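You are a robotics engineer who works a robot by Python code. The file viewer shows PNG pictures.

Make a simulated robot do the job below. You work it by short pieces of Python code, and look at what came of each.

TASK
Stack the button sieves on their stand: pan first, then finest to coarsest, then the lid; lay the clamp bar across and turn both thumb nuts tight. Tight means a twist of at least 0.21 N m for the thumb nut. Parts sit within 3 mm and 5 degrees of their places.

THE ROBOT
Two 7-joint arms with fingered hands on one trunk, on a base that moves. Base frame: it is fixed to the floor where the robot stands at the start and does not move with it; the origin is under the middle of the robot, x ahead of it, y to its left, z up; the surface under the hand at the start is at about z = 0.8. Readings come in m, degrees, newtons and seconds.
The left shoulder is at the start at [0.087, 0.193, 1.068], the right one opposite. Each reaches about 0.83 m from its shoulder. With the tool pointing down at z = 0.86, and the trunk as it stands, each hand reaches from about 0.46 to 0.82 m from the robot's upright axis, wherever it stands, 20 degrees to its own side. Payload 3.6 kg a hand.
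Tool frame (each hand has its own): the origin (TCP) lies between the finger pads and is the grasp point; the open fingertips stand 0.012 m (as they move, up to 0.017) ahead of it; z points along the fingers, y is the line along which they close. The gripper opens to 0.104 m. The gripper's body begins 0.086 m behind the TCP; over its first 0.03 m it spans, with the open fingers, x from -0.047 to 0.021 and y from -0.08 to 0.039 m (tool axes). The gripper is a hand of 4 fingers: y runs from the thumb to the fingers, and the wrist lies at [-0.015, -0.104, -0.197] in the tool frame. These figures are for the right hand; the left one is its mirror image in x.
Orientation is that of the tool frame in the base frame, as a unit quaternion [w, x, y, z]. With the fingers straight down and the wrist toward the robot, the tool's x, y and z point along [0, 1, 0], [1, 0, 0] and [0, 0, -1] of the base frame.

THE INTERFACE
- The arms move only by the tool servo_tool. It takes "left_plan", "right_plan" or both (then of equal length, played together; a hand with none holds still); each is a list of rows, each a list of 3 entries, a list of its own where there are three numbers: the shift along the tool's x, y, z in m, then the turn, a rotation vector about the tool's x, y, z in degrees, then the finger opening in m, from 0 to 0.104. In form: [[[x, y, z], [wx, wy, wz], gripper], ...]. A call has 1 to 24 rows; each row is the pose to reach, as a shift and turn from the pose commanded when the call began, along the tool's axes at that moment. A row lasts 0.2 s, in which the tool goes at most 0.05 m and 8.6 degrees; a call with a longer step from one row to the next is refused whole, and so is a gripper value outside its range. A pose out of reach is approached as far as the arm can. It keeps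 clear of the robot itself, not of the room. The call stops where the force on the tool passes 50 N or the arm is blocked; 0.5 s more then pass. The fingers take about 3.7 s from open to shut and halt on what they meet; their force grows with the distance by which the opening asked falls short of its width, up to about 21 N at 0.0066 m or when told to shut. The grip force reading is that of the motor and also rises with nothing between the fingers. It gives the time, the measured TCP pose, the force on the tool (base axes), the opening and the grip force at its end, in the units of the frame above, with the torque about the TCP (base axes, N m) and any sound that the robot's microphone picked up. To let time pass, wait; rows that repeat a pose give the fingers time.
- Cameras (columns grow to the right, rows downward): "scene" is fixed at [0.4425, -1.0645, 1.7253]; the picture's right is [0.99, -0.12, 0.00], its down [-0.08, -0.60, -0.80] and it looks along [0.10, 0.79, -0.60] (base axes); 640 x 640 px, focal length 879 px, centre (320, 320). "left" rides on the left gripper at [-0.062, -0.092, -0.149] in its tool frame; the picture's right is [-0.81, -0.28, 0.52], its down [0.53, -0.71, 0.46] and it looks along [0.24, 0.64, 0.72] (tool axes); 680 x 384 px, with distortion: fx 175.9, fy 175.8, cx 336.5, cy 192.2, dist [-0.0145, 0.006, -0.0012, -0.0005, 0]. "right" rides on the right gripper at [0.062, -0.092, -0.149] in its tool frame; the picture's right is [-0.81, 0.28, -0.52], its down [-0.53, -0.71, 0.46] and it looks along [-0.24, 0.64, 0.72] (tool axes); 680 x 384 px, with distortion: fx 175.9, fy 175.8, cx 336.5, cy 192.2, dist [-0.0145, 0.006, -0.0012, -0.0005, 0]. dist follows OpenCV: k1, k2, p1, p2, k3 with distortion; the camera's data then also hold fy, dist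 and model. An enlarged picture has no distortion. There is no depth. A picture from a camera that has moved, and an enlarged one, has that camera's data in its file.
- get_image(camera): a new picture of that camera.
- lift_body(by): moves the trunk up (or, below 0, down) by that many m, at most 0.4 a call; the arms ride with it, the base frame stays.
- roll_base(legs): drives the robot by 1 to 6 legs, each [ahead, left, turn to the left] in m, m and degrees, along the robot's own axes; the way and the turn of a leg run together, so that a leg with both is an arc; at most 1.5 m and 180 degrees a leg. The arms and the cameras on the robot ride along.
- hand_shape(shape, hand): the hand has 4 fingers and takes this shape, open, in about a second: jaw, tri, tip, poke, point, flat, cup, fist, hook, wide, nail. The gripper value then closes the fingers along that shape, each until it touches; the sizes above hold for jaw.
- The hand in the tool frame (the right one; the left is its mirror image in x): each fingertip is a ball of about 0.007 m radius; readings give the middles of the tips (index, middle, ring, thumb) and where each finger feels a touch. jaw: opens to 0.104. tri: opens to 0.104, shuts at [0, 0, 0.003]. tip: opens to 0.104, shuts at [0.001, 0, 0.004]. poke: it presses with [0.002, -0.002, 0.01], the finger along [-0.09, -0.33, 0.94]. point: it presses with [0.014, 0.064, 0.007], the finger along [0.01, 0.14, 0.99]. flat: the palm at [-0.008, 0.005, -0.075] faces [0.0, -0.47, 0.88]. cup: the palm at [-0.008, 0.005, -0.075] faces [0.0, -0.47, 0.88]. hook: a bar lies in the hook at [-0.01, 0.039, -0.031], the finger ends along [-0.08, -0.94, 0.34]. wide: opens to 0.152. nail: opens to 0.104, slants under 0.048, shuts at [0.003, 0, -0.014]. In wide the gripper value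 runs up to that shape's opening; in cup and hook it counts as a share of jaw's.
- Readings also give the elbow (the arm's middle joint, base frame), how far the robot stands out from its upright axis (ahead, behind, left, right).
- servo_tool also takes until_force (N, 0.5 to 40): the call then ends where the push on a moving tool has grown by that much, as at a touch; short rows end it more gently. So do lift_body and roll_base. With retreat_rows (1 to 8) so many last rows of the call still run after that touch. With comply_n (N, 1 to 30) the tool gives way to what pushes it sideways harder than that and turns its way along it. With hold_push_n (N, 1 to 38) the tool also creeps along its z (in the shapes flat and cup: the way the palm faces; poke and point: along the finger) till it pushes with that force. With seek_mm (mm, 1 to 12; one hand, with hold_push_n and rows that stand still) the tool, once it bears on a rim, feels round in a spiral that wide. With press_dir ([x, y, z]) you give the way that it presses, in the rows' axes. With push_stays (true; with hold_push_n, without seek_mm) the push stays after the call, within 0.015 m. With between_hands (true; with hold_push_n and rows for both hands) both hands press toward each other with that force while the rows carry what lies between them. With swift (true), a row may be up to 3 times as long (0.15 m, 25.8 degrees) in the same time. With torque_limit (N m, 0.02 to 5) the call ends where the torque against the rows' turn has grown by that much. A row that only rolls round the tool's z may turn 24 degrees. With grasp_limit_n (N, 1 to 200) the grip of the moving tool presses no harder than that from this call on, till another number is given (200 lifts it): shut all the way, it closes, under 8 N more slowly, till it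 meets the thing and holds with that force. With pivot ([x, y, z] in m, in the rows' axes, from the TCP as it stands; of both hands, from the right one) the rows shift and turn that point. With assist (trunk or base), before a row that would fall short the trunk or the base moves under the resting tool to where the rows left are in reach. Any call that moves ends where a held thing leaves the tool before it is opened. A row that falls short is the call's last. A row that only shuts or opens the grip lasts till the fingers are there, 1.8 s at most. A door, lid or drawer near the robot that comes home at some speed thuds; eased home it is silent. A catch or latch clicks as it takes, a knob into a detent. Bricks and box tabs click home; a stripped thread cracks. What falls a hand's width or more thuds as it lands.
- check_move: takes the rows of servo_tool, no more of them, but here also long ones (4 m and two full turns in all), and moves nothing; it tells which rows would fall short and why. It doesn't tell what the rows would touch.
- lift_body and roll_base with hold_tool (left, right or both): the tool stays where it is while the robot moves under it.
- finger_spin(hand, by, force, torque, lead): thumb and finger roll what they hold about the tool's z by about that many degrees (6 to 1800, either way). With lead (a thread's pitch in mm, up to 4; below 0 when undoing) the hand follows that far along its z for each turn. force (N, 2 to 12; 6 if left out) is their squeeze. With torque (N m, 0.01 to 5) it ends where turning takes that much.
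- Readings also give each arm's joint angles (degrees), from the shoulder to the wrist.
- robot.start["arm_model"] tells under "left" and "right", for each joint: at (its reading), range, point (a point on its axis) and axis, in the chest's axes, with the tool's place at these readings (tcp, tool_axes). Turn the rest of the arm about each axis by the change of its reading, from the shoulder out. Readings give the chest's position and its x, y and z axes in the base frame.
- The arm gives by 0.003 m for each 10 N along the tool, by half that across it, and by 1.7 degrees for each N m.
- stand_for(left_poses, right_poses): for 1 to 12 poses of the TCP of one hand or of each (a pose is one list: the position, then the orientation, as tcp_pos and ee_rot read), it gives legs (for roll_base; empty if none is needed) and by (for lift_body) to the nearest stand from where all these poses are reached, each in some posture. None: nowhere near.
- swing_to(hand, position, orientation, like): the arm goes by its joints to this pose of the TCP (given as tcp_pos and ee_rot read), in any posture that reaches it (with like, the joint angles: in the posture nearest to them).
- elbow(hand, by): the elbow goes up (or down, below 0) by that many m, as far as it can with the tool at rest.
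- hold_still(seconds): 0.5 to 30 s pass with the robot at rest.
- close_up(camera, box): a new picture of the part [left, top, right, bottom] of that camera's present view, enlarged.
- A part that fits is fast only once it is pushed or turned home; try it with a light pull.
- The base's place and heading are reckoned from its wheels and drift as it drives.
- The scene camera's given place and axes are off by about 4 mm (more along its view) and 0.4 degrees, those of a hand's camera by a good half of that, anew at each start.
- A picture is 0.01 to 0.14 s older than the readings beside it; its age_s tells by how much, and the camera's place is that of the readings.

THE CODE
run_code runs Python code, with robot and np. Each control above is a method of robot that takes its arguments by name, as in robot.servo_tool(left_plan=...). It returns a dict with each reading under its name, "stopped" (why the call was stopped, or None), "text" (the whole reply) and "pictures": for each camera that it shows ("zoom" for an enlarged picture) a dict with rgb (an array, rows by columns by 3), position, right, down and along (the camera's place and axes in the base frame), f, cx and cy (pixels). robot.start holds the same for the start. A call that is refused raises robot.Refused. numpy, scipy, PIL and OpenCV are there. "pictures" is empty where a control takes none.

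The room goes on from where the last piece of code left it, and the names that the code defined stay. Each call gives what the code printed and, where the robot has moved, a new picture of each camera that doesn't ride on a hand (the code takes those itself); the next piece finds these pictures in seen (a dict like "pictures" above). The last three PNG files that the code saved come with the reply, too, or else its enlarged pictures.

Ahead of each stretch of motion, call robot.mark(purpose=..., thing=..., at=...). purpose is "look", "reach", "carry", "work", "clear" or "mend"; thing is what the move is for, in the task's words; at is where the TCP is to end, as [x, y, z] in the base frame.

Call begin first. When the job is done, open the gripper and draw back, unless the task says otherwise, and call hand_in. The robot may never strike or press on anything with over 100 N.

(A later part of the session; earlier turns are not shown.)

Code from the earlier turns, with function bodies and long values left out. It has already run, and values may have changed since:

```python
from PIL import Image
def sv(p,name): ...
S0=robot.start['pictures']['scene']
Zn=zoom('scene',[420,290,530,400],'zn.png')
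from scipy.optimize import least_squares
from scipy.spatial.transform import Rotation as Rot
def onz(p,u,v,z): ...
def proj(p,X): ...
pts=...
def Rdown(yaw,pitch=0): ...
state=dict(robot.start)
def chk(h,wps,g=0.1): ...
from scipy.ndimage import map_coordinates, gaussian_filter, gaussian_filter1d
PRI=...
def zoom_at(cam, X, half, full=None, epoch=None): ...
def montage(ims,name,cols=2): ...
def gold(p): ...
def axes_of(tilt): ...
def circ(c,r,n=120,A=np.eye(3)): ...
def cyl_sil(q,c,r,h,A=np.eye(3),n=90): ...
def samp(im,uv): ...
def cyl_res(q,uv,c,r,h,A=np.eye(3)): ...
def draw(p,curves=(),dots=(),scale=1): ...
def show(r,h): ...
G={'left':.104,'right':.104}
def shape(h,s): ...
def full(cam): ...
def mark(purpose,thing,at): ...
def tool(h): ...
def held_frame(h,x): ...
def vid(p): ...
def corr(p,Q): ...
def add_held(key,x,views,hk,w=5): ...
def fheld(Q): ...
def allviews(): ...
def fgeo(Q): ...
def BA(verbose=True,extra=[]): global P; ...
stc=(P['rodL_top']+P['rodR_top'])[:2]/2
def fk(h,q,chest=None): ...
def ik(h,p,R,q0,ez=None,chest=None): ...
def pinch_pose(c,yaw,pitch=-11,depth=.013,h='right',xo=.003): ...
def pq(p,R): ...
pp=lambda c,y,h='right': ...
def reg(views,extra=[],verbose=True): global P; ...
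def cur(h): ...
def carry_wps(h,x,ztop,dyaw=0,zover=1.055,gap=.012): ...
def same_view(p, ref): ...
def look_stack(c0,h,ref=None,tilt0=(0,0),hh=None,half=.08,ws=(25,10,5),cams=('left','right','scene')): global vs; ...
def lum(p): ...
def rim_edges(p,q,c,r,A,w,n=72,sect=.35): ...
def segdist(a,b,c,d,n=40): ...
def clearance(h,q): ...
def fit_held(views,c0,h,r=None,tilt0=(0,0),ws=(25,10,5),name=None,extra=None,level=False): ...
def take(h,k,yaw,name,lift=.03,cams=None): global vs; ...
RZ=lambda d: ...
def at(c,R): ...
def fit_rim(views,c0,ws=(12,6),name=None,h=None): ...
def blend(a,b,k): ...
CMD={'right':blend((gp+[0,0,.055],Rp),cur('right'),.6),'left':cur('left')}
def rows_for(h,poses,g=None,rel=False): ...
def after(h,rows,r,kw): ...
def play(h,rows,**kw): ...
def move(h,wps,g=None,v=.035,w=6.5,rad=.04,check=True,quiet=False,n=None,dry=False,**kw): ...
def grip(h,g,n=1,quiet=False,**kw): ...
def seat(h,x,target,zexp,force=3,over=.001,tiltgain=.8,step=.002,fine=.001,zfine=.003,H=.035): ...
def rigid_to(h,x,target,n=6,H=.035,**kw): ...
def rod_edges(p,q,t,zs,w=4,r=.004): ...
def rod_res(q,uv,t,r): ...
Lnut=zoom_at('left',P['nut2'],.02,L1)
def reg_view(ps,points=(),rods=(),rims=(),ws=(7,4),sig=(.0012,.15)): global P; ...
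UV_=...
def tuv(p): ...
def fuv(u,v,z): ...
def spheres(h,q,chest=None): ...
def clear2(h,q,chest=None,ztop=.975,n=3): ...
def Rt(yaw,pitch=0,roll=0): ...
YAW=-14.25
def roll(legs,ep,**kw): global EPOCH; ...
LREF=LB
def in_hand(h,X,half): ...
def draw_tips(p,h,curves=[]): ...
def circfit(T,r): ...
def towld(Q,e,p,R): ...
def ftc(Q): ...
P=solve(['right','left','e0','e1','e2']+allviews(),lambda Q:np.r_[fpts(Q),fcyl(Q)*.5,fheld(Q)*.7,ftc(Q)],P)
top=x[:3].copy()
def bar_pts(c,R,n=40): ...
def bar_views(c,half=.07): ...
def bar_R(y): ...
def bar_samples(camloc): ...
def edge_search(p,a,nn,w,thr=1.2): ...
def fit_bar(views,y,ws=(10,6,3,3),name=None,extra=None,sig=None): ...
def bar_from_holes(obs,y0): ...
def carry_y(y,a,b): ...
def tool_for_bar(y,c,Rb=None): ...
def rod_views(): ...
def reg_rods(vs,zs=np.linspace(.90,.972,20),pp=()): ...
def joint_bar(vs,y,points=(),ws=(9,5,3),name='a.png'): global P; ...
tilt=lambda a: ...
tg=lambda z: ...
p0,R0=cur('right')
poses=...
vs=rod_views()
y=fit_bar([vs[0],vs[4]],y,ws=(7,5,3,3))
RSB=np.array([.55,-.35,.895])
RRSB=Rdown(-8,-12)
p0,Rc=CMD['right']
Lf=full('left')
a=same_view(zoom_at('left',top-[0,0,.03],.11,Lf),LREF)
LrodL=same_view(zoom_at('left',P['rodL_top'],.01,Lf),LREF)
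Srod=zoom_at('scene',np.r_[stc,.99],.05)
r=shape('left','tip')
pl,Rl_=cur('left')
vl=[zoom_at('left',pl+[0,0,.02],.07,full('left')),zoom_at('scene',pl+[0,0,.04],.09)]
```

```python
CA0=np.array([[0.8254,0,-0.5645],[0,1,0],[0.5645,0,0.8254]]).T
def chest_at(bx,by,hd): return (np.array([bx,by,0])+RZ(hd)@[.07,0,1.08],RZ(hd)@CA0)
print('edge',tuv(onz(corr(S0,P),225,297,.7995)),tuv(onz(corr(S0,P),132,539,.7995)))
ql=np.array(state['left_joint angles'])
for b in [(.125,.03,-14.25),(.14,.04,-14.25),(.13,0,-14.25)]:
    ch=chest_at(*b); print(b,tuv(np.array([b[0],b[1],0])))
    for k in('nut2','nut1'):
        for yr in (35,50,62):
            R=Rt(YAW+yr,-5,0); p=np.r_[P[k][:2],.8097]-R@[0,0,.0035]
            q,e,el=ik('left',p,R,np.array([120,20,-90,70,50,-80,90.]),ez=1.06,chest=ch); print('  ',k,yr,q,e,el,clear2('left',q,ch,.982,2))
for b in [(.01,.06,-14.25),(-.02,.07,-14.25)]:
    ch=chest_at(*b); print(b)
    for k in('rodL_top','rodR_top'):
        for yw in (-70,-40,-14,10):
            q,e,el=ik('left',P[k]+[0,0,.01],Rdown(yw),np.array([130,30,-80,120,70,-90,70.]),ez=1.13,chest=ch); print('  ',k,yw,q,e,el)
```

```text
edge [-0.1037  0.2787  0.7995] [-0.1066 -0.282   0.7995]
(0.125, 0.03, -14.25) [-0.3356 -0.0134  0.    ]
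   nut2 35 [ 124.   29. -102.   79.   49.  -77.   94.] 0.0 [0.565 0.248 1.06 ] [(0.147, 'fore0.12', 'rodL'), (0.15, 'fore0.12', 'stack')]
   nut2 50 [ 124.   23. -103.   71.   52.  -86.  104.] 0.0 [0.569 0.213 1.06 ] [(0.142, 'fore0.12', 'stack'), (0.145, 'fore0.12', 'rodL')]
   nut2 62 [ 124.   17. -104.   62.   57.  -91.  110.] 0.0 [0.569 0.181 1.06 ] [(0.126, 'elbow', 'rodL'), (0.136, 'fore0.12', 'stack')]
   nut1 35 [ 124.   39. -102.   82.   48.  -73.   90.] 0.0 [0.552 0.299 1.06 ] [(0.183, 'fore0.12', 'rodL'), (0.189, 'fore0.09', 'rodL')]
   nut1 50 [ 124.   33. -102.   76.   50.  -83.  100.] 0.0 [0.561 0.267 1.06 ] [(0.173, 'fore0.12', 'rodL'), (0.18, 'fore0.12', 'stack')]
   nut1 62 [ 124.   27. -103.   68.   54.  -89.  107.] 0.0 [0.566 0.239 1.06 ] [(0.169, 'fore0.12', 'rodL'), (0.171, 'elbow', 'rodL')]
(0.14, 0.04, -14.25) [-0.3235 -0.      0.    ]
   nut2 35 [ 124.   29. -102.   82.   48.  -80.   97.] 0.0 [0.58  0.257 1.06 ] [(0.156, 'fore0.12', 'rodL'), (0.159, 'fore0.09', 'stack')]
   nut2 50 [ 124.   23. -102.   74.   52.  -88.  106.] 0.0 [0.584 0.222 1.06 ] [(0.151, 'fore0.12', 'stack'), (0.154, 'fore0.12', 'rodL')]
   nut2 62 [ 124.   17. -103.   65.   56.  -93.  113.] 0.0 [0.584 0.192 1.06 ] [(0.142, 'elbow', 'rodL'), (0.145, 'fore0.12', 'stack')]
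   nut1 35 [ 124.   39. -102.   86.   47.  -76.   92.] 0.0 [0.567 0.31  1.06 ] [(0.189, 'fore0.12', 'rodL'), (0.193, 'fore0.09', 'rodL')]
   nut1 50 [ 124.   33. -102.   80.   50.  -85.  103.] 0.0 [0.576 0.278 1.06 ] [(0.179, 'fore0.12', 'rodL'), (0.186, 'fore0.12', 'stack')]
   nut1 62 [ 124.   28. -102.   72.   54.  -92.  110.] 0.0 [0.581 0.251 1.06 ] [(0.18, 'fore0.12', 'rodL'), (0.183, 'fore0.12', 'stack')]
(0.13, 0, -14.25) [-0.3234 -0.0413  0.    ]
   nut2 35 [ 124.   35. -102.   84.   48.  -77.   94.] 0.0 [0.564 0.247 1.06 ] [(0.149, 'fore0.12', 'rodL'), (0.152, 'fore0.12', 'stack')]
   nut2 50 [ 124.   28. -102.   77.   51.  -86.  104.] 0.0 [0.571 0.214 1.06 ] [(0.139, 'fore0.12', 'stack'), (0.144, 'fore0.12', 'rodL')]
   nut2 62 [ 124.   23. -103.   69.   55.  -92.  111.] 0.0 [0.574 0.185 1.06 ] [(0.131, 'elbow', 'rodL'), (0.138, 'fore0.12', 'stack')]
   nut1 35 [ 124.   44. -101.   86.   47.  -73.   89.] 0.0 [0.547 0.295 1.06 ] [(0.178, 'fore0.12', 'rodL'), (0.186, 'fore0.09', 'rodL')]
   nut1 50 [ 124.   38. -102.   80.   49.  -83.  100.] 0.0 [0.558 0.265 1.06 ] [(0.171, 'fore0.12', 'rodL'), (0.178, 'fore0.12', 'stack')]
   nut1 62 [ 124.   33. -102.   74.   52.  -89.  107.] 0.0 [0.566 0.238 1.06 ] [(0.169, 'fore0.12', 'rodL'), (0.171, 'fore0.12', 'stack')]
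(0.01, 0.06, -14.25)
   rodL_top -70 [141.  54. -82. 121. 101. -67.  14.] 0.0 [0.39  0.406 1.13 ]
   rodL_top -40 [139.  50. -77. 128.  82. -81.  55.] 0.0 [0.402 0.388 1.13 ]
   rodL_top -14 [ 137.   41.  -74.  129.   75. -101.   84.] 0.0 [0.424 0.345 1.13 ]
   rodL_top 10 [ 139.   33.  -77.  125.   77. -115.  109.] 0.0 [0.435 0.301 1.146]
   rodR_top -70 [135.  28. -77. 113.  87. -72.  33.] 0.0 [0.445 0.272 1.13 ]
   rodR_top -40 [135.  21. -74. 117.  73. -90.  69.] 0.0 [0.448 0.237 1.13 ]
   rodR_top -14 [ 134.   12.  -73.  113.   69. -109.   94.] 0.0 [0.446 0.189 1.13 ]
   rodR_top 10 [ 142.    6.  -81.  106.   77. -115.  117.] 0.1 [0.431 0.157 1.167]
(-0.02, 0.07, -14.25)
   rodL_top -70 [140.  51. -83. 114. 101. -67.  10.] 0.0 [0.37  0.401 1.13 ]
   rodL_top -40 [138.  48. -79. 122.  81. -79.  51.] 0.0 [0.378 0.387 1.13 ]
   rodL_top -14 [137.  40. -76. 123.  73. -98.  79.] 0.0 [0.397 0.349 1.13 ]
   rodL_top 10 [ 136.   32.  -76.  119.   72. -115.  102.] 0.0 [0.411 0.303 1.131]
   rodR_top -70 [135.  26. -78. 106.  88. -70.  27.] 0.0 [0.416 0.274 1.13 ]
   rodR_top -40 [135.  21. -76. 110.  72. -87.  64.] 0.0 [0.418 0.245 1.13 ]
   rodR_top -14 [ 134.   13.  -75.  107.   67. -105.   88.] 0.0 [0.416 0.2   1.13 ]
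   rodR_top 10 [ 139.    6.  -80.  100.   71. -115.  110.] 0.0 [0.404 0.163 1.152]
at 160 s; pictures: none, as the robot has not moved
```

```python
def nutpose(k,yr,pit=-5,rol=0,z=.8097):
    R=Rt(YAW+yr,pit,rol); return np.r_[P[k][:2],z]-R@[0,0,.0035],R
for yw in (-90,-70,-50,-30):
    ps=[pq(*nutpose('nut2',60)),pq(*nutpose('nut1',45)),pq(P['rodL_top']+[0,0,.02],Rdown(yw)),pq(P['rodR_top']+[0,0,.02],Rdown(yw))]
    print(yw,robot.stand_for(left_poses=ps)['text'].replace('\n',' '))
print(robot.stand_for(left_poses=ps[:2])['text'])
for b in [(.07,.03,-14.25),(.05,0,-25),(.04,.02,-30),(.07,.06,-30),(.02,-.02,-30)]:
    ch=chest_at(*b); print(b,tuv(np.array([b[0],b[1],0])),'head',ch[0]+ch[1]@[.02,0,.2])
    for k,yr in(('nut2',60),('nut1',45)):
        q,e,el=ik('left',*nutpose(k,yr),np.array([120,20,-90,70,50,-80,90.]),ez=1.06,chest=ch); print('  ',k,yr,q,e,el,clear2('left',q,ch,.982,2))
    for k in('rodL_top','rodR_top'):
        for yw in (-85,-60,-35):
            q,e,el=ik('left',P[k]+[0,0,.01],Rdown(yw),np.array([130,30,-80,120,70,-90,70.]),ez=1.13,chest=ch); print('  ',k,yw,q,e,el,'wrist in chest',ch[1].T@(fk('left',q,ch)[2][5]-ch[0]))
```

```text
-90 legs: [[0.15, -0.075, 0.0], [0.0, 0.0, -15.0]] by: 0.0
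-70 legs: [[0.15, -0.15, 0.0]] by: -0.1
-50 legs: [[0.15, -0.15, 0.0]] by: -0.1
-30 legs: [[0.15, -0.225, 0.0]] by: -0.1
legs: [[0.225, -0.075, 0.0]]
by: 0.0
(0.07, 0.03, -14.25) [-0.3889 -0.027   0.    ] head [ 0.2633 -0.0191  1.2338]
   nut2 60 [ 125.    5. -117.   34.   70.  -77.   96.] 0.0 [0.505 0.12  1.059] [(0.049, 'elbow', 'rodL'), (0.075, 'elbow', 'stack')]
   nut1 45 [ 124.   26. -105.   57.   55.  -71.   88.] 0.0 [0.512 0.233 1.06 ] [(0.146, 'fore0.12', 'rodL'), (0.149, 'elbow', 'rodL')]
   rodL_top -85 [144.  62. -83. 129. 113. -66.  -1.] 0.0 [0.422 0.41  1.13 ] wrist in chest [0.1753 0.2016 0.27  ]
   rodL_top -60 [143.  61. -78. 137.  97. -71.  35.] 0.0 [0.424 0.408 1.13 ] wrist in chest [0.1415 0.1816 0.2465]
   rodL_top -35 [139.  54. -71. 142.  86. -89.  68.] 0.0 [0.45  0.376 1.13 ] wrist in chest [0.1185 0.1484 0.2271]
   rodR_top -85 [136.  33. -74. 123.  96. -68.  24.] 0.0 [0.499 0.27  1.13 ] wrist in chest [0.172  0.0594 0.2711]
   rodR_top -60 [135.  29. -71. 128.  81. -82.  57.] 0.0 [0.504 0.247 1.13 ] wrist in chest [0.1433 0.0424 0.2494]
   rodR_top -35 [ 134.   20.  -69.  129.   75. -102.   85.] 0.0 [0.509 0.2   1.13 ] wrist in chest [0.1185 0.0071 0.2302]
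(0.05, 0, -25) [-0.4009 -0.061   0.    ] head [ 0.2307 -0.0843  1.2338]
   nut2 60 [ 124.   31. -106.   53.   57.  -82.  100.] 0.0 [0.523 0.143 1.06 ] [(0.074, 'elbow', 'rodL'), (0.098, 'elbow', 'stack')]
   nut1 45 [ 124.   47. -103.   66.   52.  -70.   87.] 0.0 [0.509 0.229 1.06 ] [(0.145, 'fore0.12', 'rodL'), (0.147, 'elbow', 'rodL')]
   rodL_top -85 [ 170.   83. -108.  132.  118.  -70.   -9.] 0.0 [0.387 0.394 1.109] wrist in chest [0.146  0.3021 0.2469]
   rodL_top -60 [ 170.   84. -103.  140.  103.  -73.   25.] 0.0 [0.383 0.396 1.108] wrist in chest [0.1142 0.278  0.2278]
   rodL_top -35 [169.  78. -99. 144.  94. -83.  58.] 6.7 [0.4   0.379 1.132] wrist in chest [0.0989 0.2411 0.2235]
   rodR_top -85 [140.  55. -78. 131. 101. -67.  21.] 0.0 [0.486 0.273 1.13 ] wrist in chest [0.168  0.1624 0.2622]
   rodR_top -60 [138.  50. -72. 137.  87. -81.  55.] 0.0 [0.496 0.251 1.13 ] wrist in chest [0.1358 0.1346 0.2426]
   rodR_top -35 [ 136.   40.  -68.  139.   81. -101.   85.] 0.0 [0.511 0.198 1.13 ] wrist in chest [0.1153 0.0952 0.2281]
(0.04, 0.02, -30) [-0.4155 -0.044   0.    ] head [ 0.2127 -0.0797  1.2338]
   nut2 60 [ 124.   35. -106.   53.   57.  -82.  100.] 0.0 [0.524 0.145 1.06 ] [(0.074, 'elbow', 'rodL'), (0.099, 'elbow', 'stack')]
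   nut1 45 [ 124.   52. -103.   66.   52.  -71.   87.] 0.0 [0.512 0.232 1.06 ] [(0.149, 'fore0.12', 'rodL'), (0.152, 'elbow', 'rodL')]
   rodL_top -85 [ 170.   87. -106.  132.  116.  -73.   -6.] 0.0 [0.399 0.393 1.096] wrist in chest [0.1364 0.3202 0.2429]
   rodL_top -60 [ 170.   87. -102.  140.  102.  -76.   27.] 0.0 [0.397 0.394 1.096] wrist in chest [0.1096 0.2905 0.2247]
   rodL_top -35 [ 170.   80. -100.  144.   93.  -86.   59.] 6.9 [0.415 0.376 1.123] wrist in chest [0.0983 0.2493 0.2217]
   rodR_top -85 [142.  58. -80. 131. 100. -68.  22.] 0.0 [0.49  0.272 1.13 ] wrist in chest [0.1676 0.177  0.2637]
   rodR_top -60 [139.  54. -74. 137.  86. -81.  56.] 0.0 [0.5   0.249 1.13 ] wrist in chest [0.1414 0.1512 0.2433]
   rodR_top -35 [ 137.   44.  -69.  138.   80. -102.   86.] 0.0 [0.514 0.196 1.13 ] wrist in chest [0.1215 0.1107 0.2368]
(0.07, 0.06, -30) [-0.3963  0.0021  0.    ] head [ 0.2427 -0.0397  1.2338]
   nut2 60 [ 124.   34. -104.   59.   56.  -88.  106.] 0.0 [0.554 0.175 1.06 ] [(0.115, 'elbow', 'rodL'), (0.132, 'fore0.12', 'stack')]
   nut1 45 [ 124.   50. -102.   74.   50.  -77.   94.] 0.0 [0.543 0.266 1.06 ] [(0.165, 'fore0.12', 'rodL'), (0.174, 'fore0.12', 'stack')]
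   rodL_top -85 [ 170.   79. -106.  137.  114.  -66.    5.] 0.0 [0.449 0.412 1.124] wrist in chest [0.1315 0.2664 0.2403]
   rodL_top -60 [167.  78. -99. 144. 100. -73.  40.] 1.3 [0.453 0.406 1.13 ] wrist in chest [0.1066 0.2411 0.2206]
   rodL_top -35 [148.  67. -75. 144.  93. -93.  72.] 13.9 [0.493 0.358 1.134] wrist in chest [0.0958 0.1973 0.2297]
   rodR_top -85 [138.  48. -75. 130.  94. -71.  32.] 0.0 [0.539 0.259 1.13 ] wrist in chest [0.1641 0.13   0.2639]
   rodR_top -60 [136.  42. -71. 135.  82. -87.  65.] 0.0 [0.546 0.226 1.13 ] wrist in chest [0.1386 0.1009 0.2415]
   rodR_top -35 [ 135.   32.  -68.  135.   78. -107.   93.] 0.0 [0.548 0.17  1.13 ] wrist in chest [0.1183 0.0617 0.2325]
(0.02, -0.02, -30) [-0.4251 -0.0877  0.    ] head [ 0.1927 -0.1197  1.2338]
   nut2 60 [ 124.   38. -107.   49.   59.  -77.   95.] 0.0 [0.504 0.118 1.06 ] [(0.049, 'elbow', 'rodL'), (0.074, 'elbow', 'stack')]
   nut1 45 [ 124.   53. -104.   60.   54.  -65.   81.] 0.0 [0.489 0.199 1.06 ] [(0.117, 'elbow', 'rodL'), (0.129, 'fore0.16', 'rodL')]
   rodL_top -85 [ 73. 102. -15. 128. 125. -68. -21.] 0.0 [0.334 0.376 1.129] wrist in chest [0.1324 0.3616 0.2424]
   rodL_top -60 [ 84. 103. -22. 137. 109. -66.  12.] 0.0 [0.318 0.383 1.129] wrist in chest [0.1064 0.3316 0.2211]
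   rodL_top -35 [ 73. 101.  -6. 144.  95. -76.  48.] 0.0 [0.335 0.375 1.13 ] wrist in chest [0.0888 0.2914 0.2098]
   rodR_top -85 [148.  67. -87. 131. 106. -66.  12.] 0.0 [0.446 0.276 1.13 ] wrist in chest [0.1676 0.2225 0.2624]
   rodR_top -60 [145.  65. -80. 138.  91. -76.  47.] 0.0 [0.454 0.263 1.13 ] wrist in chest [0.1385 0.1977 0.2429]
   rodR_top -35 [140.  55. -72. 141.  83. -96.  79.] 0.0 [0.477 0.217 1.13 ] wrist in chest [0.1208 0.1528 0.2321]
at 163 s; pictures: scene
```

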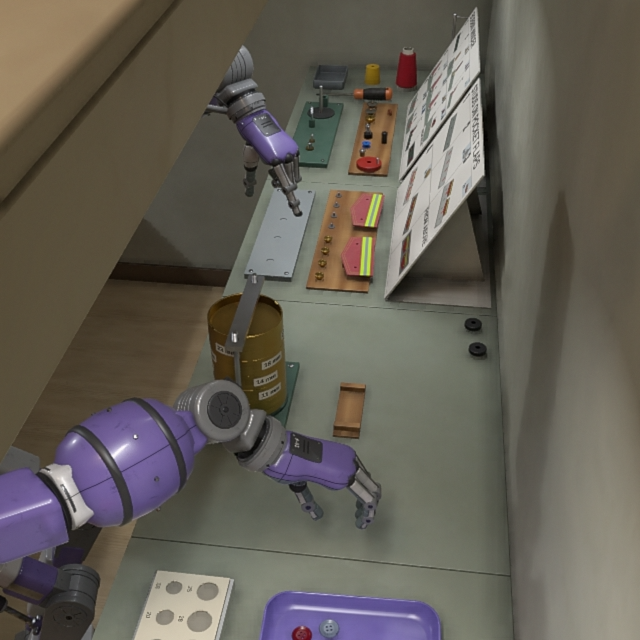

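```python
mark('reach','thumb nut',nutpose('nut2',60)[0])
r=roll([[.052,.061,-27]],'e3'); PRI['e3']=np.r_[.02,.02,.0005,.0005,.0005,.03]
L4=full('left'); sv(L4,'b.png')
a=zoom_at('left',fuv(.05,0,.85),.15,L4)
draw(a,[(proj(corr(a,P),circ(top,P['Ro'][0],400)),'magenta')],[(proj(corr(a,P),P[k]),'red') for k in pts],2).save('a.png')
for k in pts: print(k,2*proj(corr(a,P),P[k]))
LA4=a
pl,Rl_=cur('left'); pr,_=cur('right')
montage([draw_tips(zoom_at('scene',pl,.07),'left'),draw_tips(zoom_at('scene',pr,.07),'right')],'c.png')
```

```text
None [0.0576, 0.0471, -25.9] left [ 0.6061 -0.0094  1.0294] right [ 0.4023 -0.511   0.8945] [0.493, 0.3398, 1.0742] [-0.0128, -0.4714, 1.0742]
screw_nearL [[932.2869 561.7889]]
screw_farL [[585.2102 530.9323]]
screw_nearR [[758.53   167.8094]]
screw_farR [[521.4682 203.2706]]
rodL_top [[804.4108 357.4238]]
rodR_top [[625.935  -77.1895]]
holeL [[335.1596 483.4999]]
holeR [[332.7269 238.5626]]
nut1 [[  0.1669 790.539 ]]
nut2 [[ 23.1412 636.6201]]
knob [[152.7632 170.6954]]
at 167 s; pictures: scene, b.png, a.png, c.png
```

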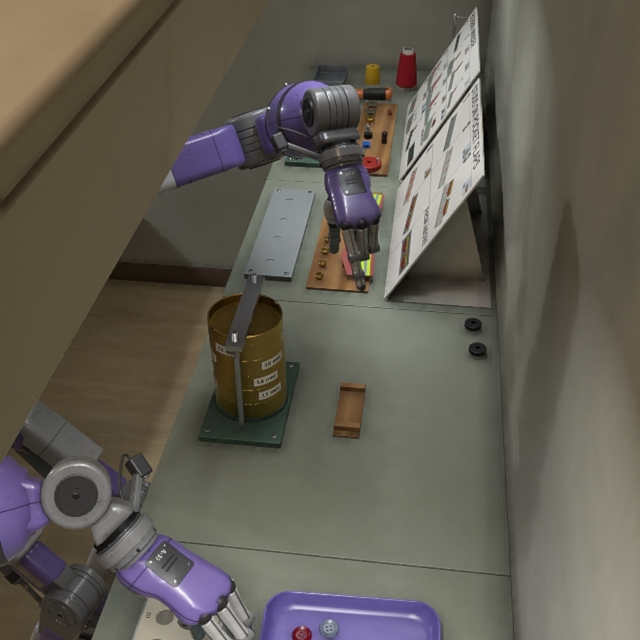

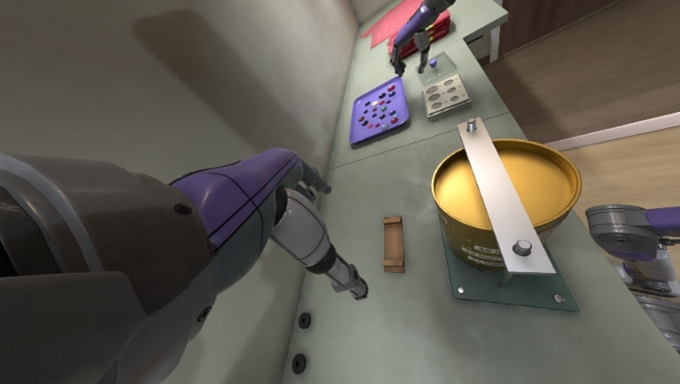

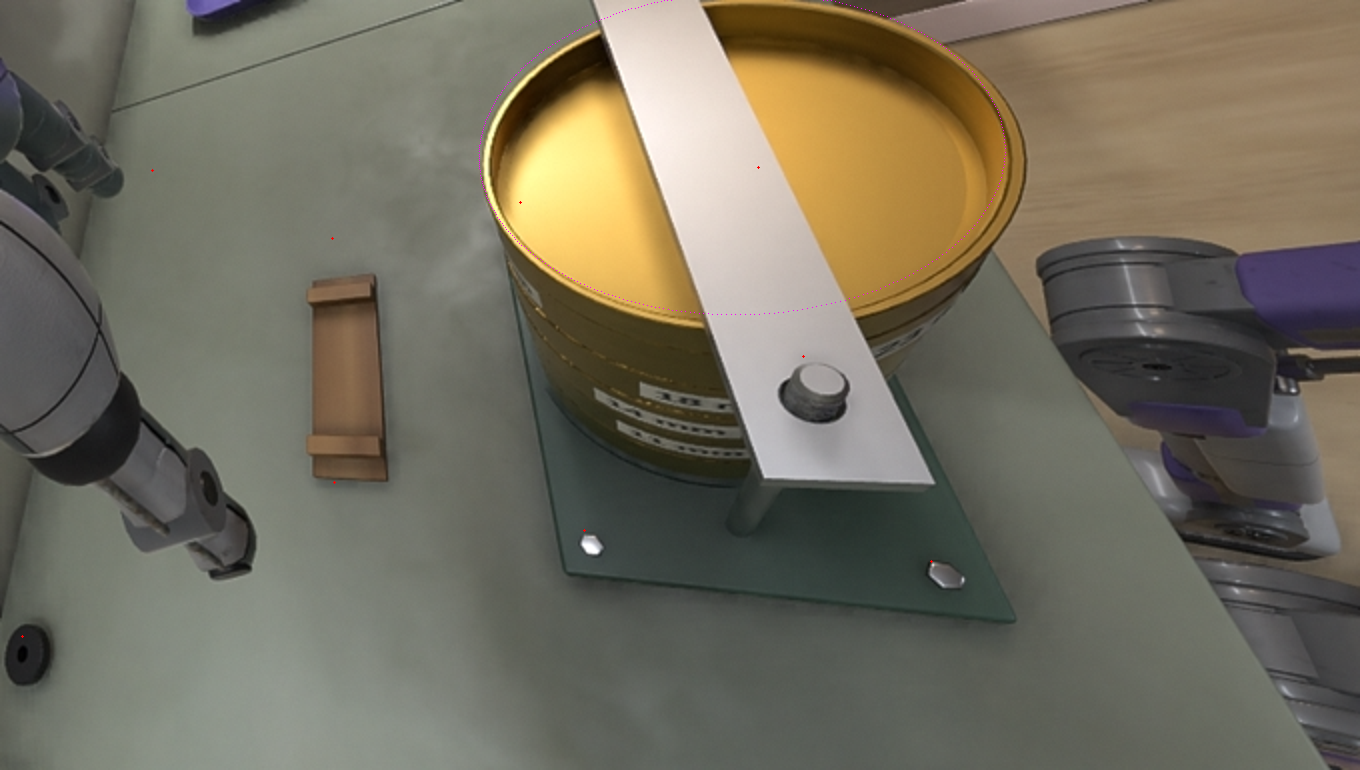

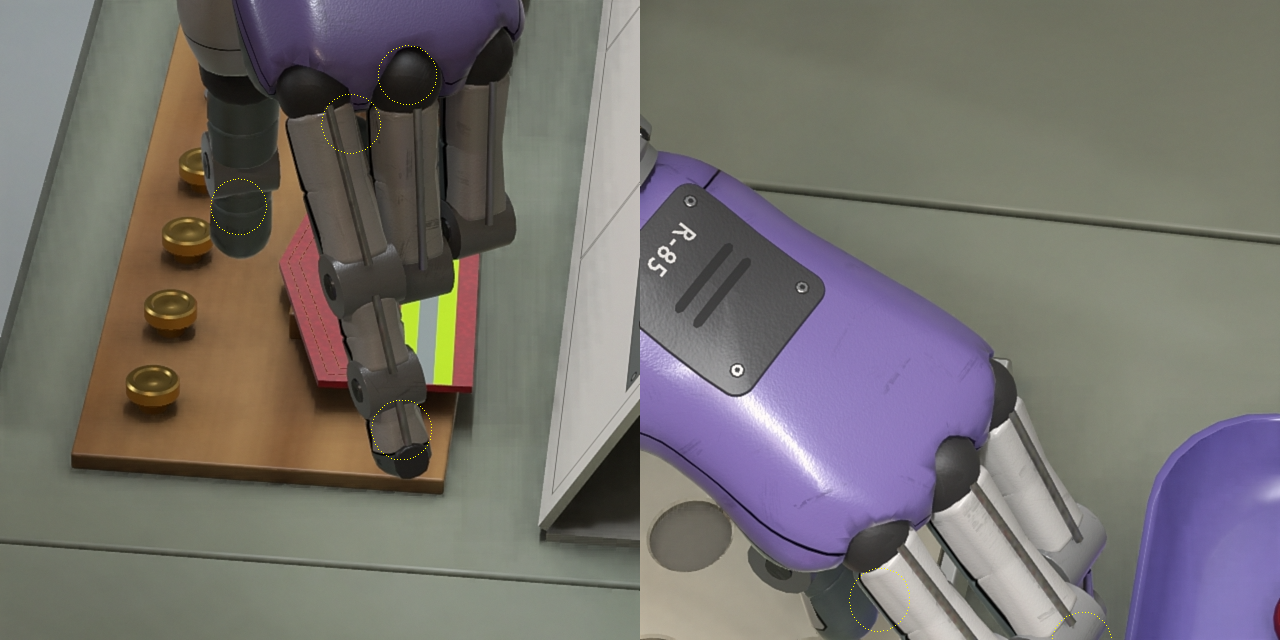

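```python
for k,uv in [('rodL_top',(822,380)),('screw_farL',(592,545)),('screw_nearL',(947,575)),('nut2',(22.5,654))]: pts[k].append((LA4,uv[0]/2,uv[1]/2))
reg([LA4],['e3'])
zr=zoom_at('left',P['rodR_top'],.01,L4); zn=zoom_at('left',(P['nut1']+P['nut2'])/2,.03,L4)
def nut_pts(c,A=np.eye(3)):
    c=np.array(c); return np.vstack([circ(c,NR,60,A),circ(c,.0043,20,A),circ(c-A[:,2]*NH,NR,60,A),circ(c-A[:,2]*NT,NC,40,A)])
NR,NH,NT,NC=.0151,.0095,.0143,.009
montage([draw(zr,[(proj(corr(zr,P),circ(P['rodR_top'],.0028,24)),'red')]),draw(zn,[(proj(corr(zn,P),nut_pts(P[k])),'red') for k in('nut1','nut2')]),draw(Lnut,[(proj(corr(Lnut,P),nut_pts(P['nut2'])),'red')]),draw(Zn,[(proj(corr(Zn,P),nut_pts(P[k])),'red') for k in('nut1','nut2')])],'a.png')
print(proj(corr(zr,P),P['rodR_top']),proj(corr(zn,P),[P['nut1'],P['nut2']]))
def boost(p,box,s=4,g=.5):
    a=p['rgb'][box[1]:box[3],box[0]:box[2]].astype(float)/255
    return Image.fromarray((a**g*255).astype(np.uint8)).resize(((box[2]-box[0])*s,(box[3]-box[1])*s),Image.BICUBIC)
montage([boost(Lnut,(280,140,420,270)),boost(Zn,(240,140,380,270))],'b.png')
```

```text
v_l_0.5244_0.0760_1.1714 [ 0.0001  0.0001  0.0002 -0.     -0.0009  0.0007] +- [0.5 0.5 0.5 1.2 1.2 1.3]
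e3 [-0.0007 -0.0012 -0.0002 -0.     -0.0001 -0.0102] +- [0.7 0.6 0.5 0.5 0.5 2. ]
rms 0.5152458873451327 20
[[340.414  192.1703]] [[321.1997 324.9854]
 [357.9524  63.7193]]
at 169 s; pictures: a.png, b.png
```

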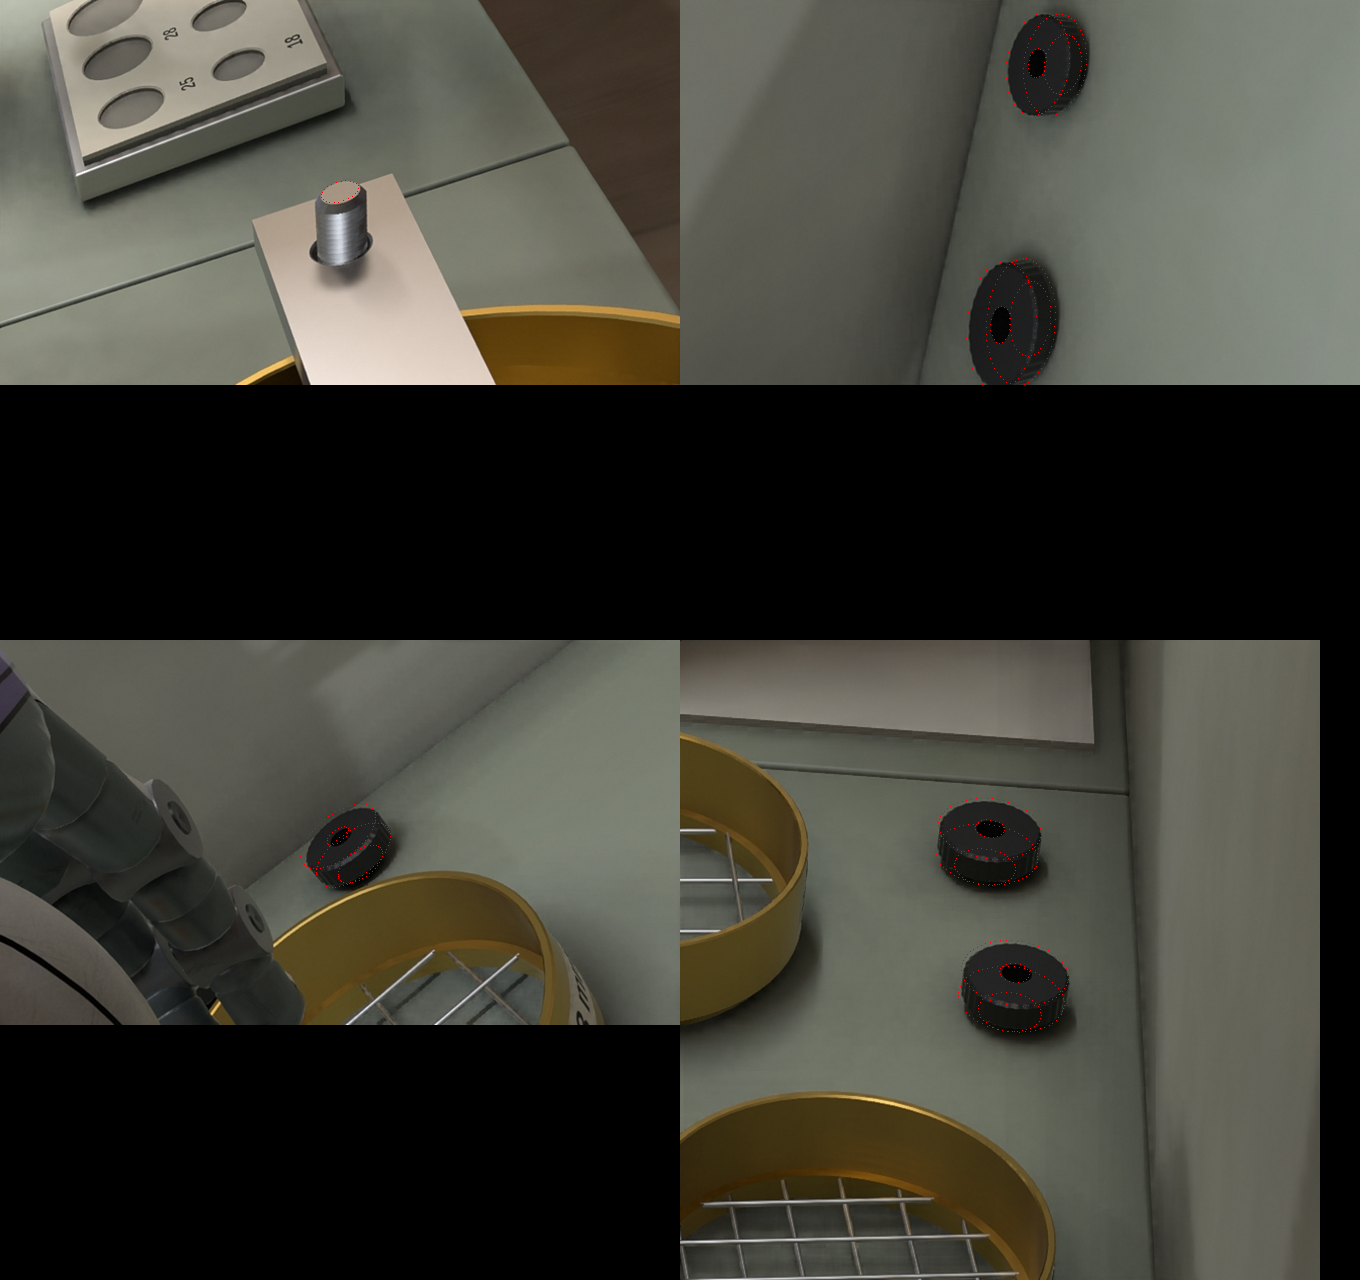

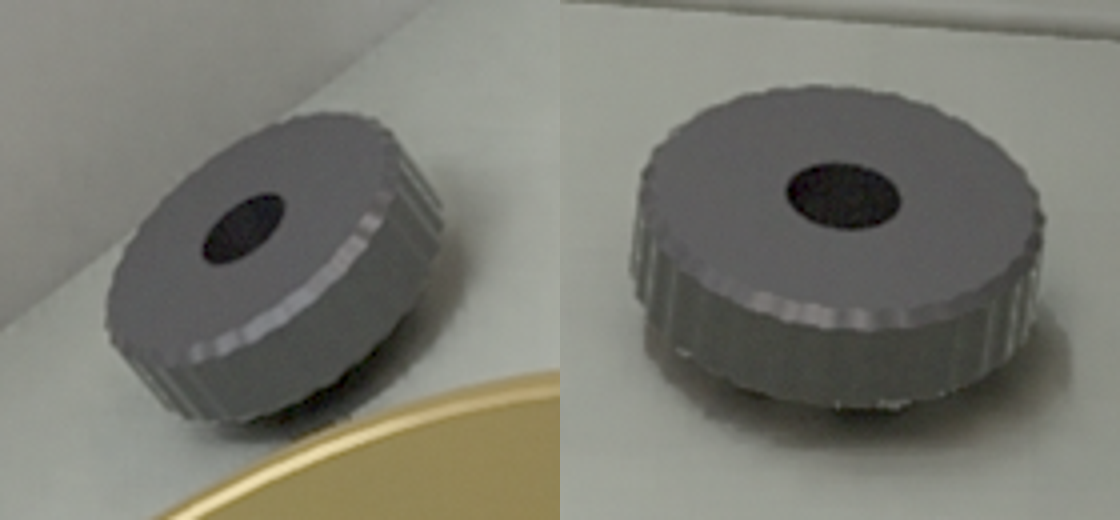

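```python
pts['rodR_top'].append((zr,341,192.5)); pts['nut1'].append((zn,321,325)); pts['nut2'].append((zn,357.5,63))
reg([LA4],['e3'])
for h in CMD: CMD[h]=cur(h)
P['nut2']=P['nut2']+[.0003,0,0]; P['nut1']=P['nut1']+[.0002,0,0]
U3=np.r_[UV_[0],0]; V3=np.r_[UV_[1],0]
gp,Rn=nutpose('nut2',60)
mark('reach','thumb nut',gp)
wps=[(gp-U3*.05+[0,0,.085],Rn),(gp-U3*.008+[0,0,.028],Rn)]
move('left',wps,w=7.3,dry=True); print(chk('left',wps+[(gp,Rn)],.036).split('\n')[0])
r=move('left',wps,w=7.3,v=.03,g=.037)
print(clear2('left',state['left_joint angles'],ztop=.982))
pl,Rl_=cur('left'); print(tuv(pl+np.array(state['left_fingertips'])@Rl_.T))
Lf=full('left')
vs=[zoom_at('left',(pl+P['nut2'])/2,.035,Lf),zoom_at('scene',pl+[0,0,.02],.07),zoom_at('scene',pl+[0,0,.09],.16)]
WALL=np.vstack([[fuv(.387,v,z) for z in np.linspace(.8,1.0,100)] for v in (.168,.19)])
montage([draw_tips(p,'left',[(proj(corr(p,P),nut_pts(P['nut2'])),'red'),(proj(corr(p,P),WALL),'cyan')]) for p in vs],'a.png')
```

```text
v_l_0.5244_0.0760_1.1714 [ 0.0001  0.0001  0.0001  0.0001 -0.0006  0.0004] +- [0.5 0.5 0.5 1.1 1.  1.1]
e3 [-0.0005 -0.0012 -0.0002 -0.     -0.0001 -0.0099] +- [0.6 0.6 0.4 0.5 0.5 1.5]
rms 0.5281628524339079 26
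22 every row is in reach
every row is in reach
  measured - commanded mm [ 0.3 -1.   0.1] deg [ 0.   -0.12  0.46]
stopped: None
  t: 175.0
  left_tcp_pos: [0.8272, 0.0425, 0.8415]
  left_ee_rot: [0.017, 0.368, 0.929, 0.041]
  left_contact_force: [0.3, 0.1, 0.3]
  left_torque: [0.02, -0.01, 0.02]
  left_finger_gap: 0.0356
  left_grip_force: 0.1
  left_shape: tip
  left_fingertips: [[0.0003, 0.0257, 0.0032], [0.0099, -0.004, -0.0466], [0.0255, -0.0069, -0.0553], [0.0003, -0.0273, 0.0029]]
  left_joint angles: [114.0, 29.6, -76.0, 56.9, 35.7, -97.4, 94.8]
  left_elbow: [0.533, 0.1752, 1.0233]
  left joints allow a turn about the tool's z of: [130.0, -20.0]
  robot x, y, heading: [0.0578, 0.0472, -25.9]
  chest position: [0.1234, 0.0153, 1.0787]
[(0.093, 'elbow', 'rodL'), (0.116, 'elbow', 'stack'), (0.117, 'fore0.12', 'stack')]
[[0.3559 0.1896 0.8404]
 [0.3307 0.1648 0.8874]
 [0.3153 0.1693 0.8958]
 [0.3299 0.1436 0.836 ]]
at 175 s; pictures: scene, a.png
```

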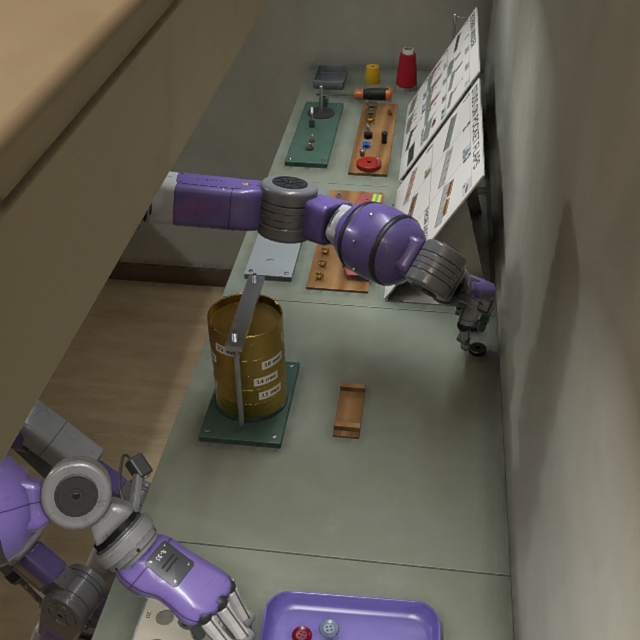

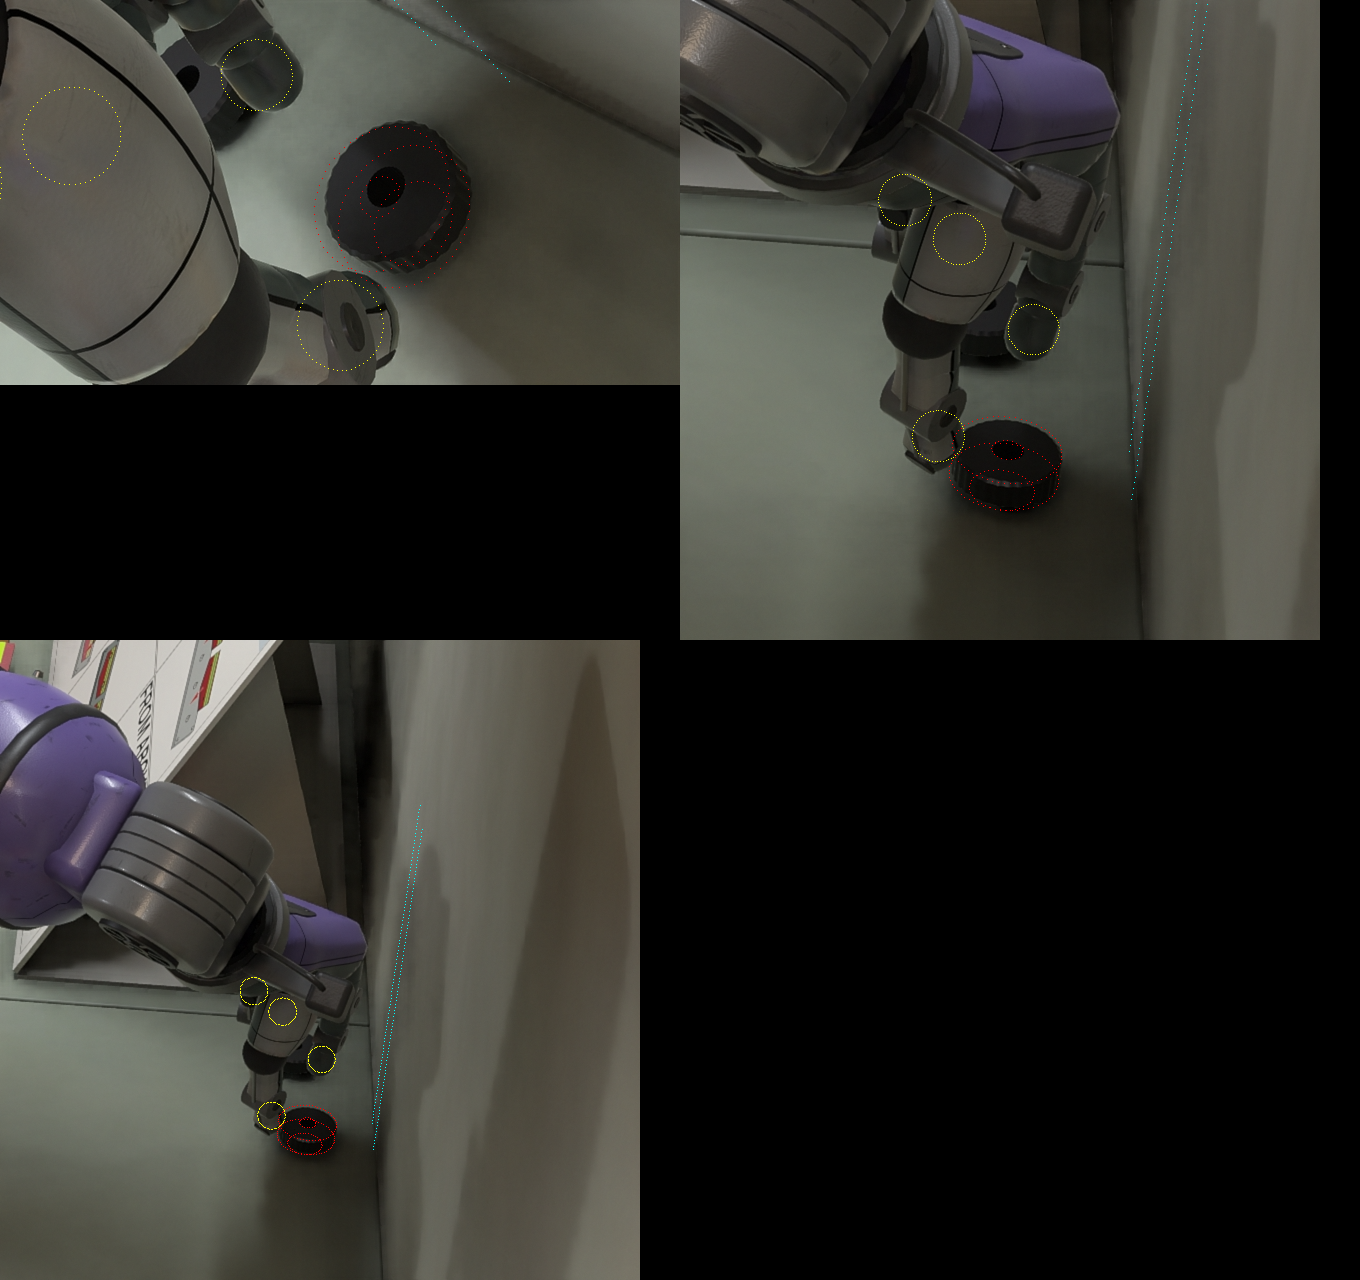

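```python
dl=np.array([-.0012,.0006,0,0,0,0]); P['left']=P['left']+dl
for v in [k for k in P if k.startswith('v_l')]:
    if v!=vid(vs[0]): P[v]=P[v]-dl
def dark_edges(p,a,nn,w):
    gold(p); H,W=p['rgb'].shape[:2]; s=np.arange(-w,w+.01,.25); U=a[:,None]+s[None,:,None]*nn[:,None]
    L=samp(np.log(p['_a'][...,1]+8),U); gr=gaussian_filter1d(L,2,axis=1,order=1)*4
    i=(gr*np.exp(-.3*(s/w)**2)).argmax(1); k=np.arange(len(a)); uv=U[k,i]
    ins=np.stack([samp(p['_a'][...,c],uv-2.5*nn) for c in range(3)],1)
    ok=(gr[k,i]>.07)&(i>0)&(i<len(s)-1)&(U.min((1,2))>2)&(U[...,0].max(1)<W-2)&(U[...,1].max(1)<H-2)&(ins[:,1]<85)&(abs(ins[:,0]-ins[:,2])<16)
    return uv[ok]
def fit_nut(views,x0,ws=(14,7,4),name=None,tsig=None,extra=None,hand='left'):
    # x: centre of the top face, tilt
    x=np.array(x0,float); qs=[corr(p,P) for p in views]; ch=.0006
    for w in ws:
        A=axes_of(x[3:])
        UV=[dark_edges(p,*cyl_sil(q,x[:3]-A[:,2]*ch,NR-.0001,NH-2*ch,A,n=60),w) for p,q in zip(views,qs)]
        HE=[dark_edges(p,*cyl_sil(q,x[:3],.0042,1e-5,A,n=20),min(w,9)) for p,q in zip(views,qs)]
        def f(x):
            A=axes_of(x[3:])
            return np.concatenate([cyl_res(q,uv,x[:3]-A[:,2]*ch,NR-.0001,NH-2*ch,A)/.00025 for q,uv in zip(qs,UV) if len(uv)]+[cyl_res(q,uv,x[:3],.0042,1e-6,A)/.00015 for q,uv in zip(qs,HE) if len(uv)]+[np.repeat((x[3:]-x0[3:])/(np.radians(tsig or 30)*5),25)])
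        x=least_squares(f,x,loss='soft_l1' if w>7 else 'cauchy',x_scale=[1e-3]*3+[5e-2]*2).x
    A=axes_of(x[3:])
    print('nut top',tuv(x[:3]),'bottom',tuv(x[:3]-NT*A[:,2]),'tilt',np.degrees(x[3:]).round(1),[(len(uv),len(h),round(float(np.median(abs(cyl_res(q,uv,x[:3]-A[:,2]*ch,NR-.0001,NH-2*ch,A))))*1000,2)) for q,uv,h in zip(qs,UV,HE) if len(uv)])
    if name:
        ims=[]
        for p,q,uv,h in zip(views,qs,UV,HE):
            p2=dict(p); p2['rgb']=((p['rgb']/255.)**.65*255).astype(np.uint8)
            im=draw(p2,[(proj(q,nut_pts(x[:3],A)),'cyan')]+([(proj(q,extra),'magenta')] if extra is not None else []),[(uv,'red'),(h,'lime')],2)
            u,v=proj(q,x[:3]-[0,0,.006])[0]*2; ims.append(im.crop((int(u-340),int(v-300),int(u+340),int(v+300))))
        montage(ims,name)
    return x
gp2=gp+Rn[:,1]*.0005+[0,0,.0003]
mark('reach','thumb nut',gp2)
r=move('left',[(gp2+[0,0,.015],Rn),(gp2,Rn)],v=.006,rad=.005,until_force=4,quiet=True)
pl,Rl_=cur('left'); print(state['left_contact_force'],tuv(pl+np.array(state['left_fingertips'])[[0,3]]@Rl_.T))
def nut_views(c,half=.03): return [zoom_at('left',c,half,full('left')),zoom_at('scene',c,half)]
vs=nut_views(P['nut2'])
xn=fit_nut(vs[:1],np.r_[P['nut2'],0,0],tsig=.1); print('in tool',Rl_.T@(xn[:3]-[0,0,.0046]-pl),Rl_.T@(P['nut2']-[0,0,.0046]-pl))
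montage([draw_tips(p,'left',[(proj(corr(p,P),nut_pts(P['nut2'])),'red')]) for p in vs],'a.png')
```

```text
measured - commanded mm [-0.4 -1.5  1.3] deg [-0.02 -0.21 -0.16]
[-0.7, -0.1, 1.1] [[0.3638 0.1893 0.8139]
 [0.3381 0.1444 0.8092]]
nut top [0.3524 0.175  0.8065] bottom [0.3524 0.175  0.7922] tilt [ 0. -0.] [(59, 20, 0.11)]
in tool [0.003  0.0066 0.0136] [0.0007 0.0007 0.0054]
at 177 s; pictures: scene, a.png
```

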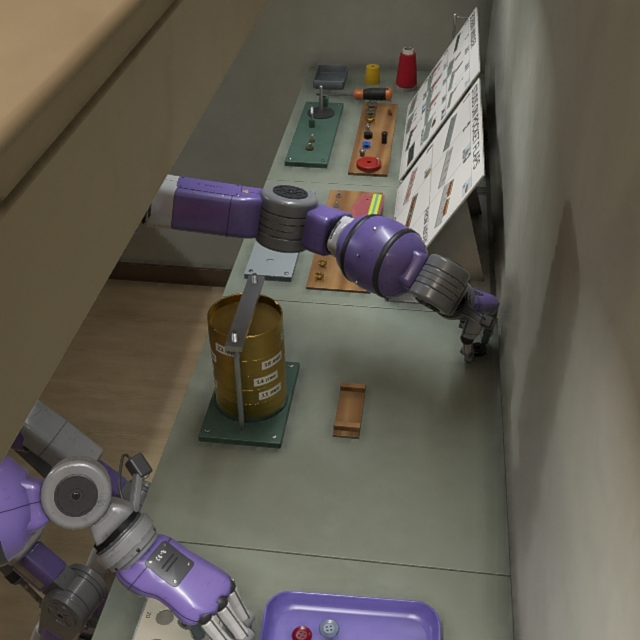

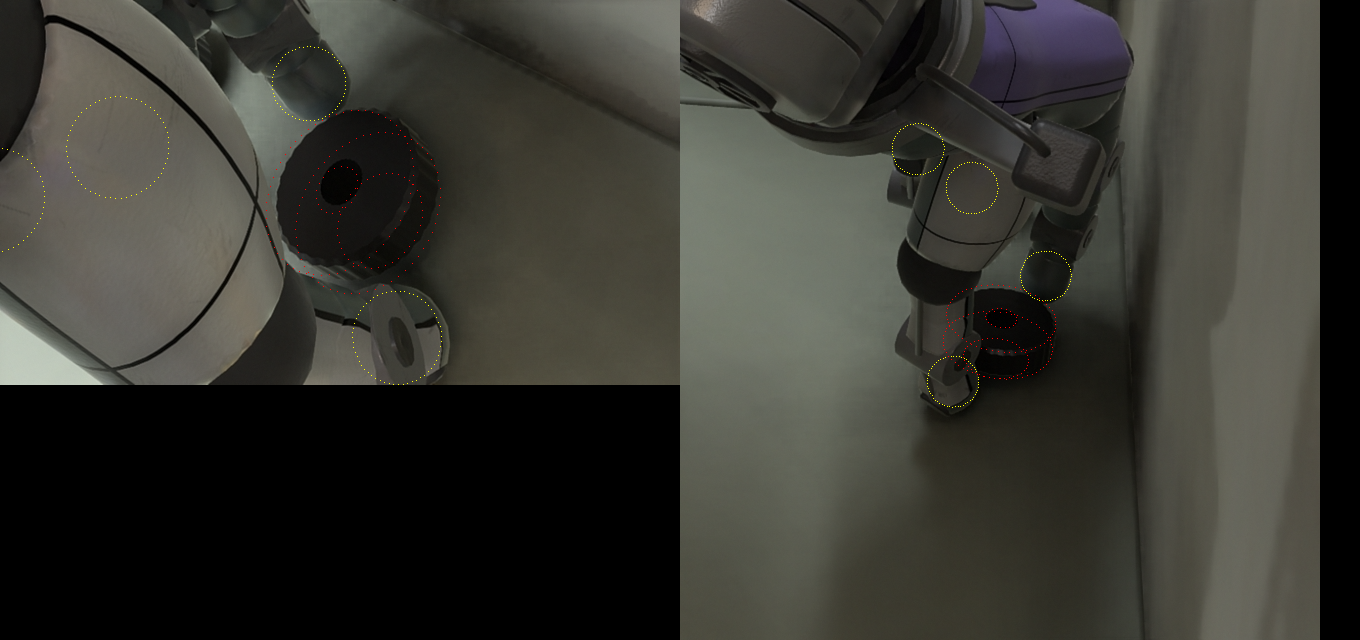

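```python
import inspect
print(cur('left'),CMD['left'],G)
print(state.keys())
```

```text
(array([0.8349, 0.0356, 0.8148]), array([[-0.7143,  0.6968,  0.0646],
       [ 0.6998,  0.7117,  0.0619],
       [-0.0029,  0.0894, -0.996 ]])) (array([0.8352, 0.0365, 0.814 ]), array([[-0.7156,  0.6957,  0.0621],
       [ 0.6985,  0.7129,  0.0622],
       [-0.001 ,  0.0879, -0.9961]])) {'left': 0.037, 'right': 0.04}
dict_keys(['stopped', 'text', 't', 'left_tcp_pos', 'left_ee_rot', 'left_contact_force', 'left_torque', 'left_finger_gap', 'left_grip_force', 'left_shape', 'left_fingertips', 'left_joint angles', 'left_elbow', 'right_tcp_pos', 'right_ee_rot', 'right_contact_force', 'right_torque', 'right_finger_gap', 'right_grip_force', 'right_shape', 'right_fingertips', 'right_joint angles', 'right_elbow', 'trunk travel left (down, up)', 'robot x, y, heading', 'stands out', 'chest position', 'chest axes', 'pictures', 'arm_model', "left joints allow a turn about the tool's z of", 'left_mean force', 'left_touch', 'right_mean force', 'stopped in row 5 (left hand)', "right joints allow a turn about the tool's z of", 'right_touch', 'stopped in row 16 (right hand)', 'stopped in row 10 (right hand)', 'stopped in row 5 (right hand)', 'stopped in row 11 (right hand)', 'stopped in row 9 (right hand)'])
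at 177 s; pictures: none, as the robot has not moved
```

```python
print(NR,NH,NT,NC)
vs=nut_views(P['nut2']-[0,0,.005],.04)
montage([draw_tips(p,'left',[(proj(corr(p,P),nut_pts(P['nut2'])),'cyan')]) for p in vs],'a.png')
print(state['left_fingertips'],state['left_contact_force'],state['left_torque'],state['left_joint angles'])
```

```text
0.0151 0.0095 0.0143 0.009
[[0.0003, 0.0257, 0.0032], [0.0099, -0.004, -0.0466], [0.0255, -0.0069, -0.0553], [0.0, -0.0262, 0.0033]] [-0.7, -0.1, 1.1] [-0.02, 0.02, 0.01] [111.9, 27.7, -76.1, 52.3, 34.4, -93.1, 94.5]
at 177 s; pictures: a.png
```

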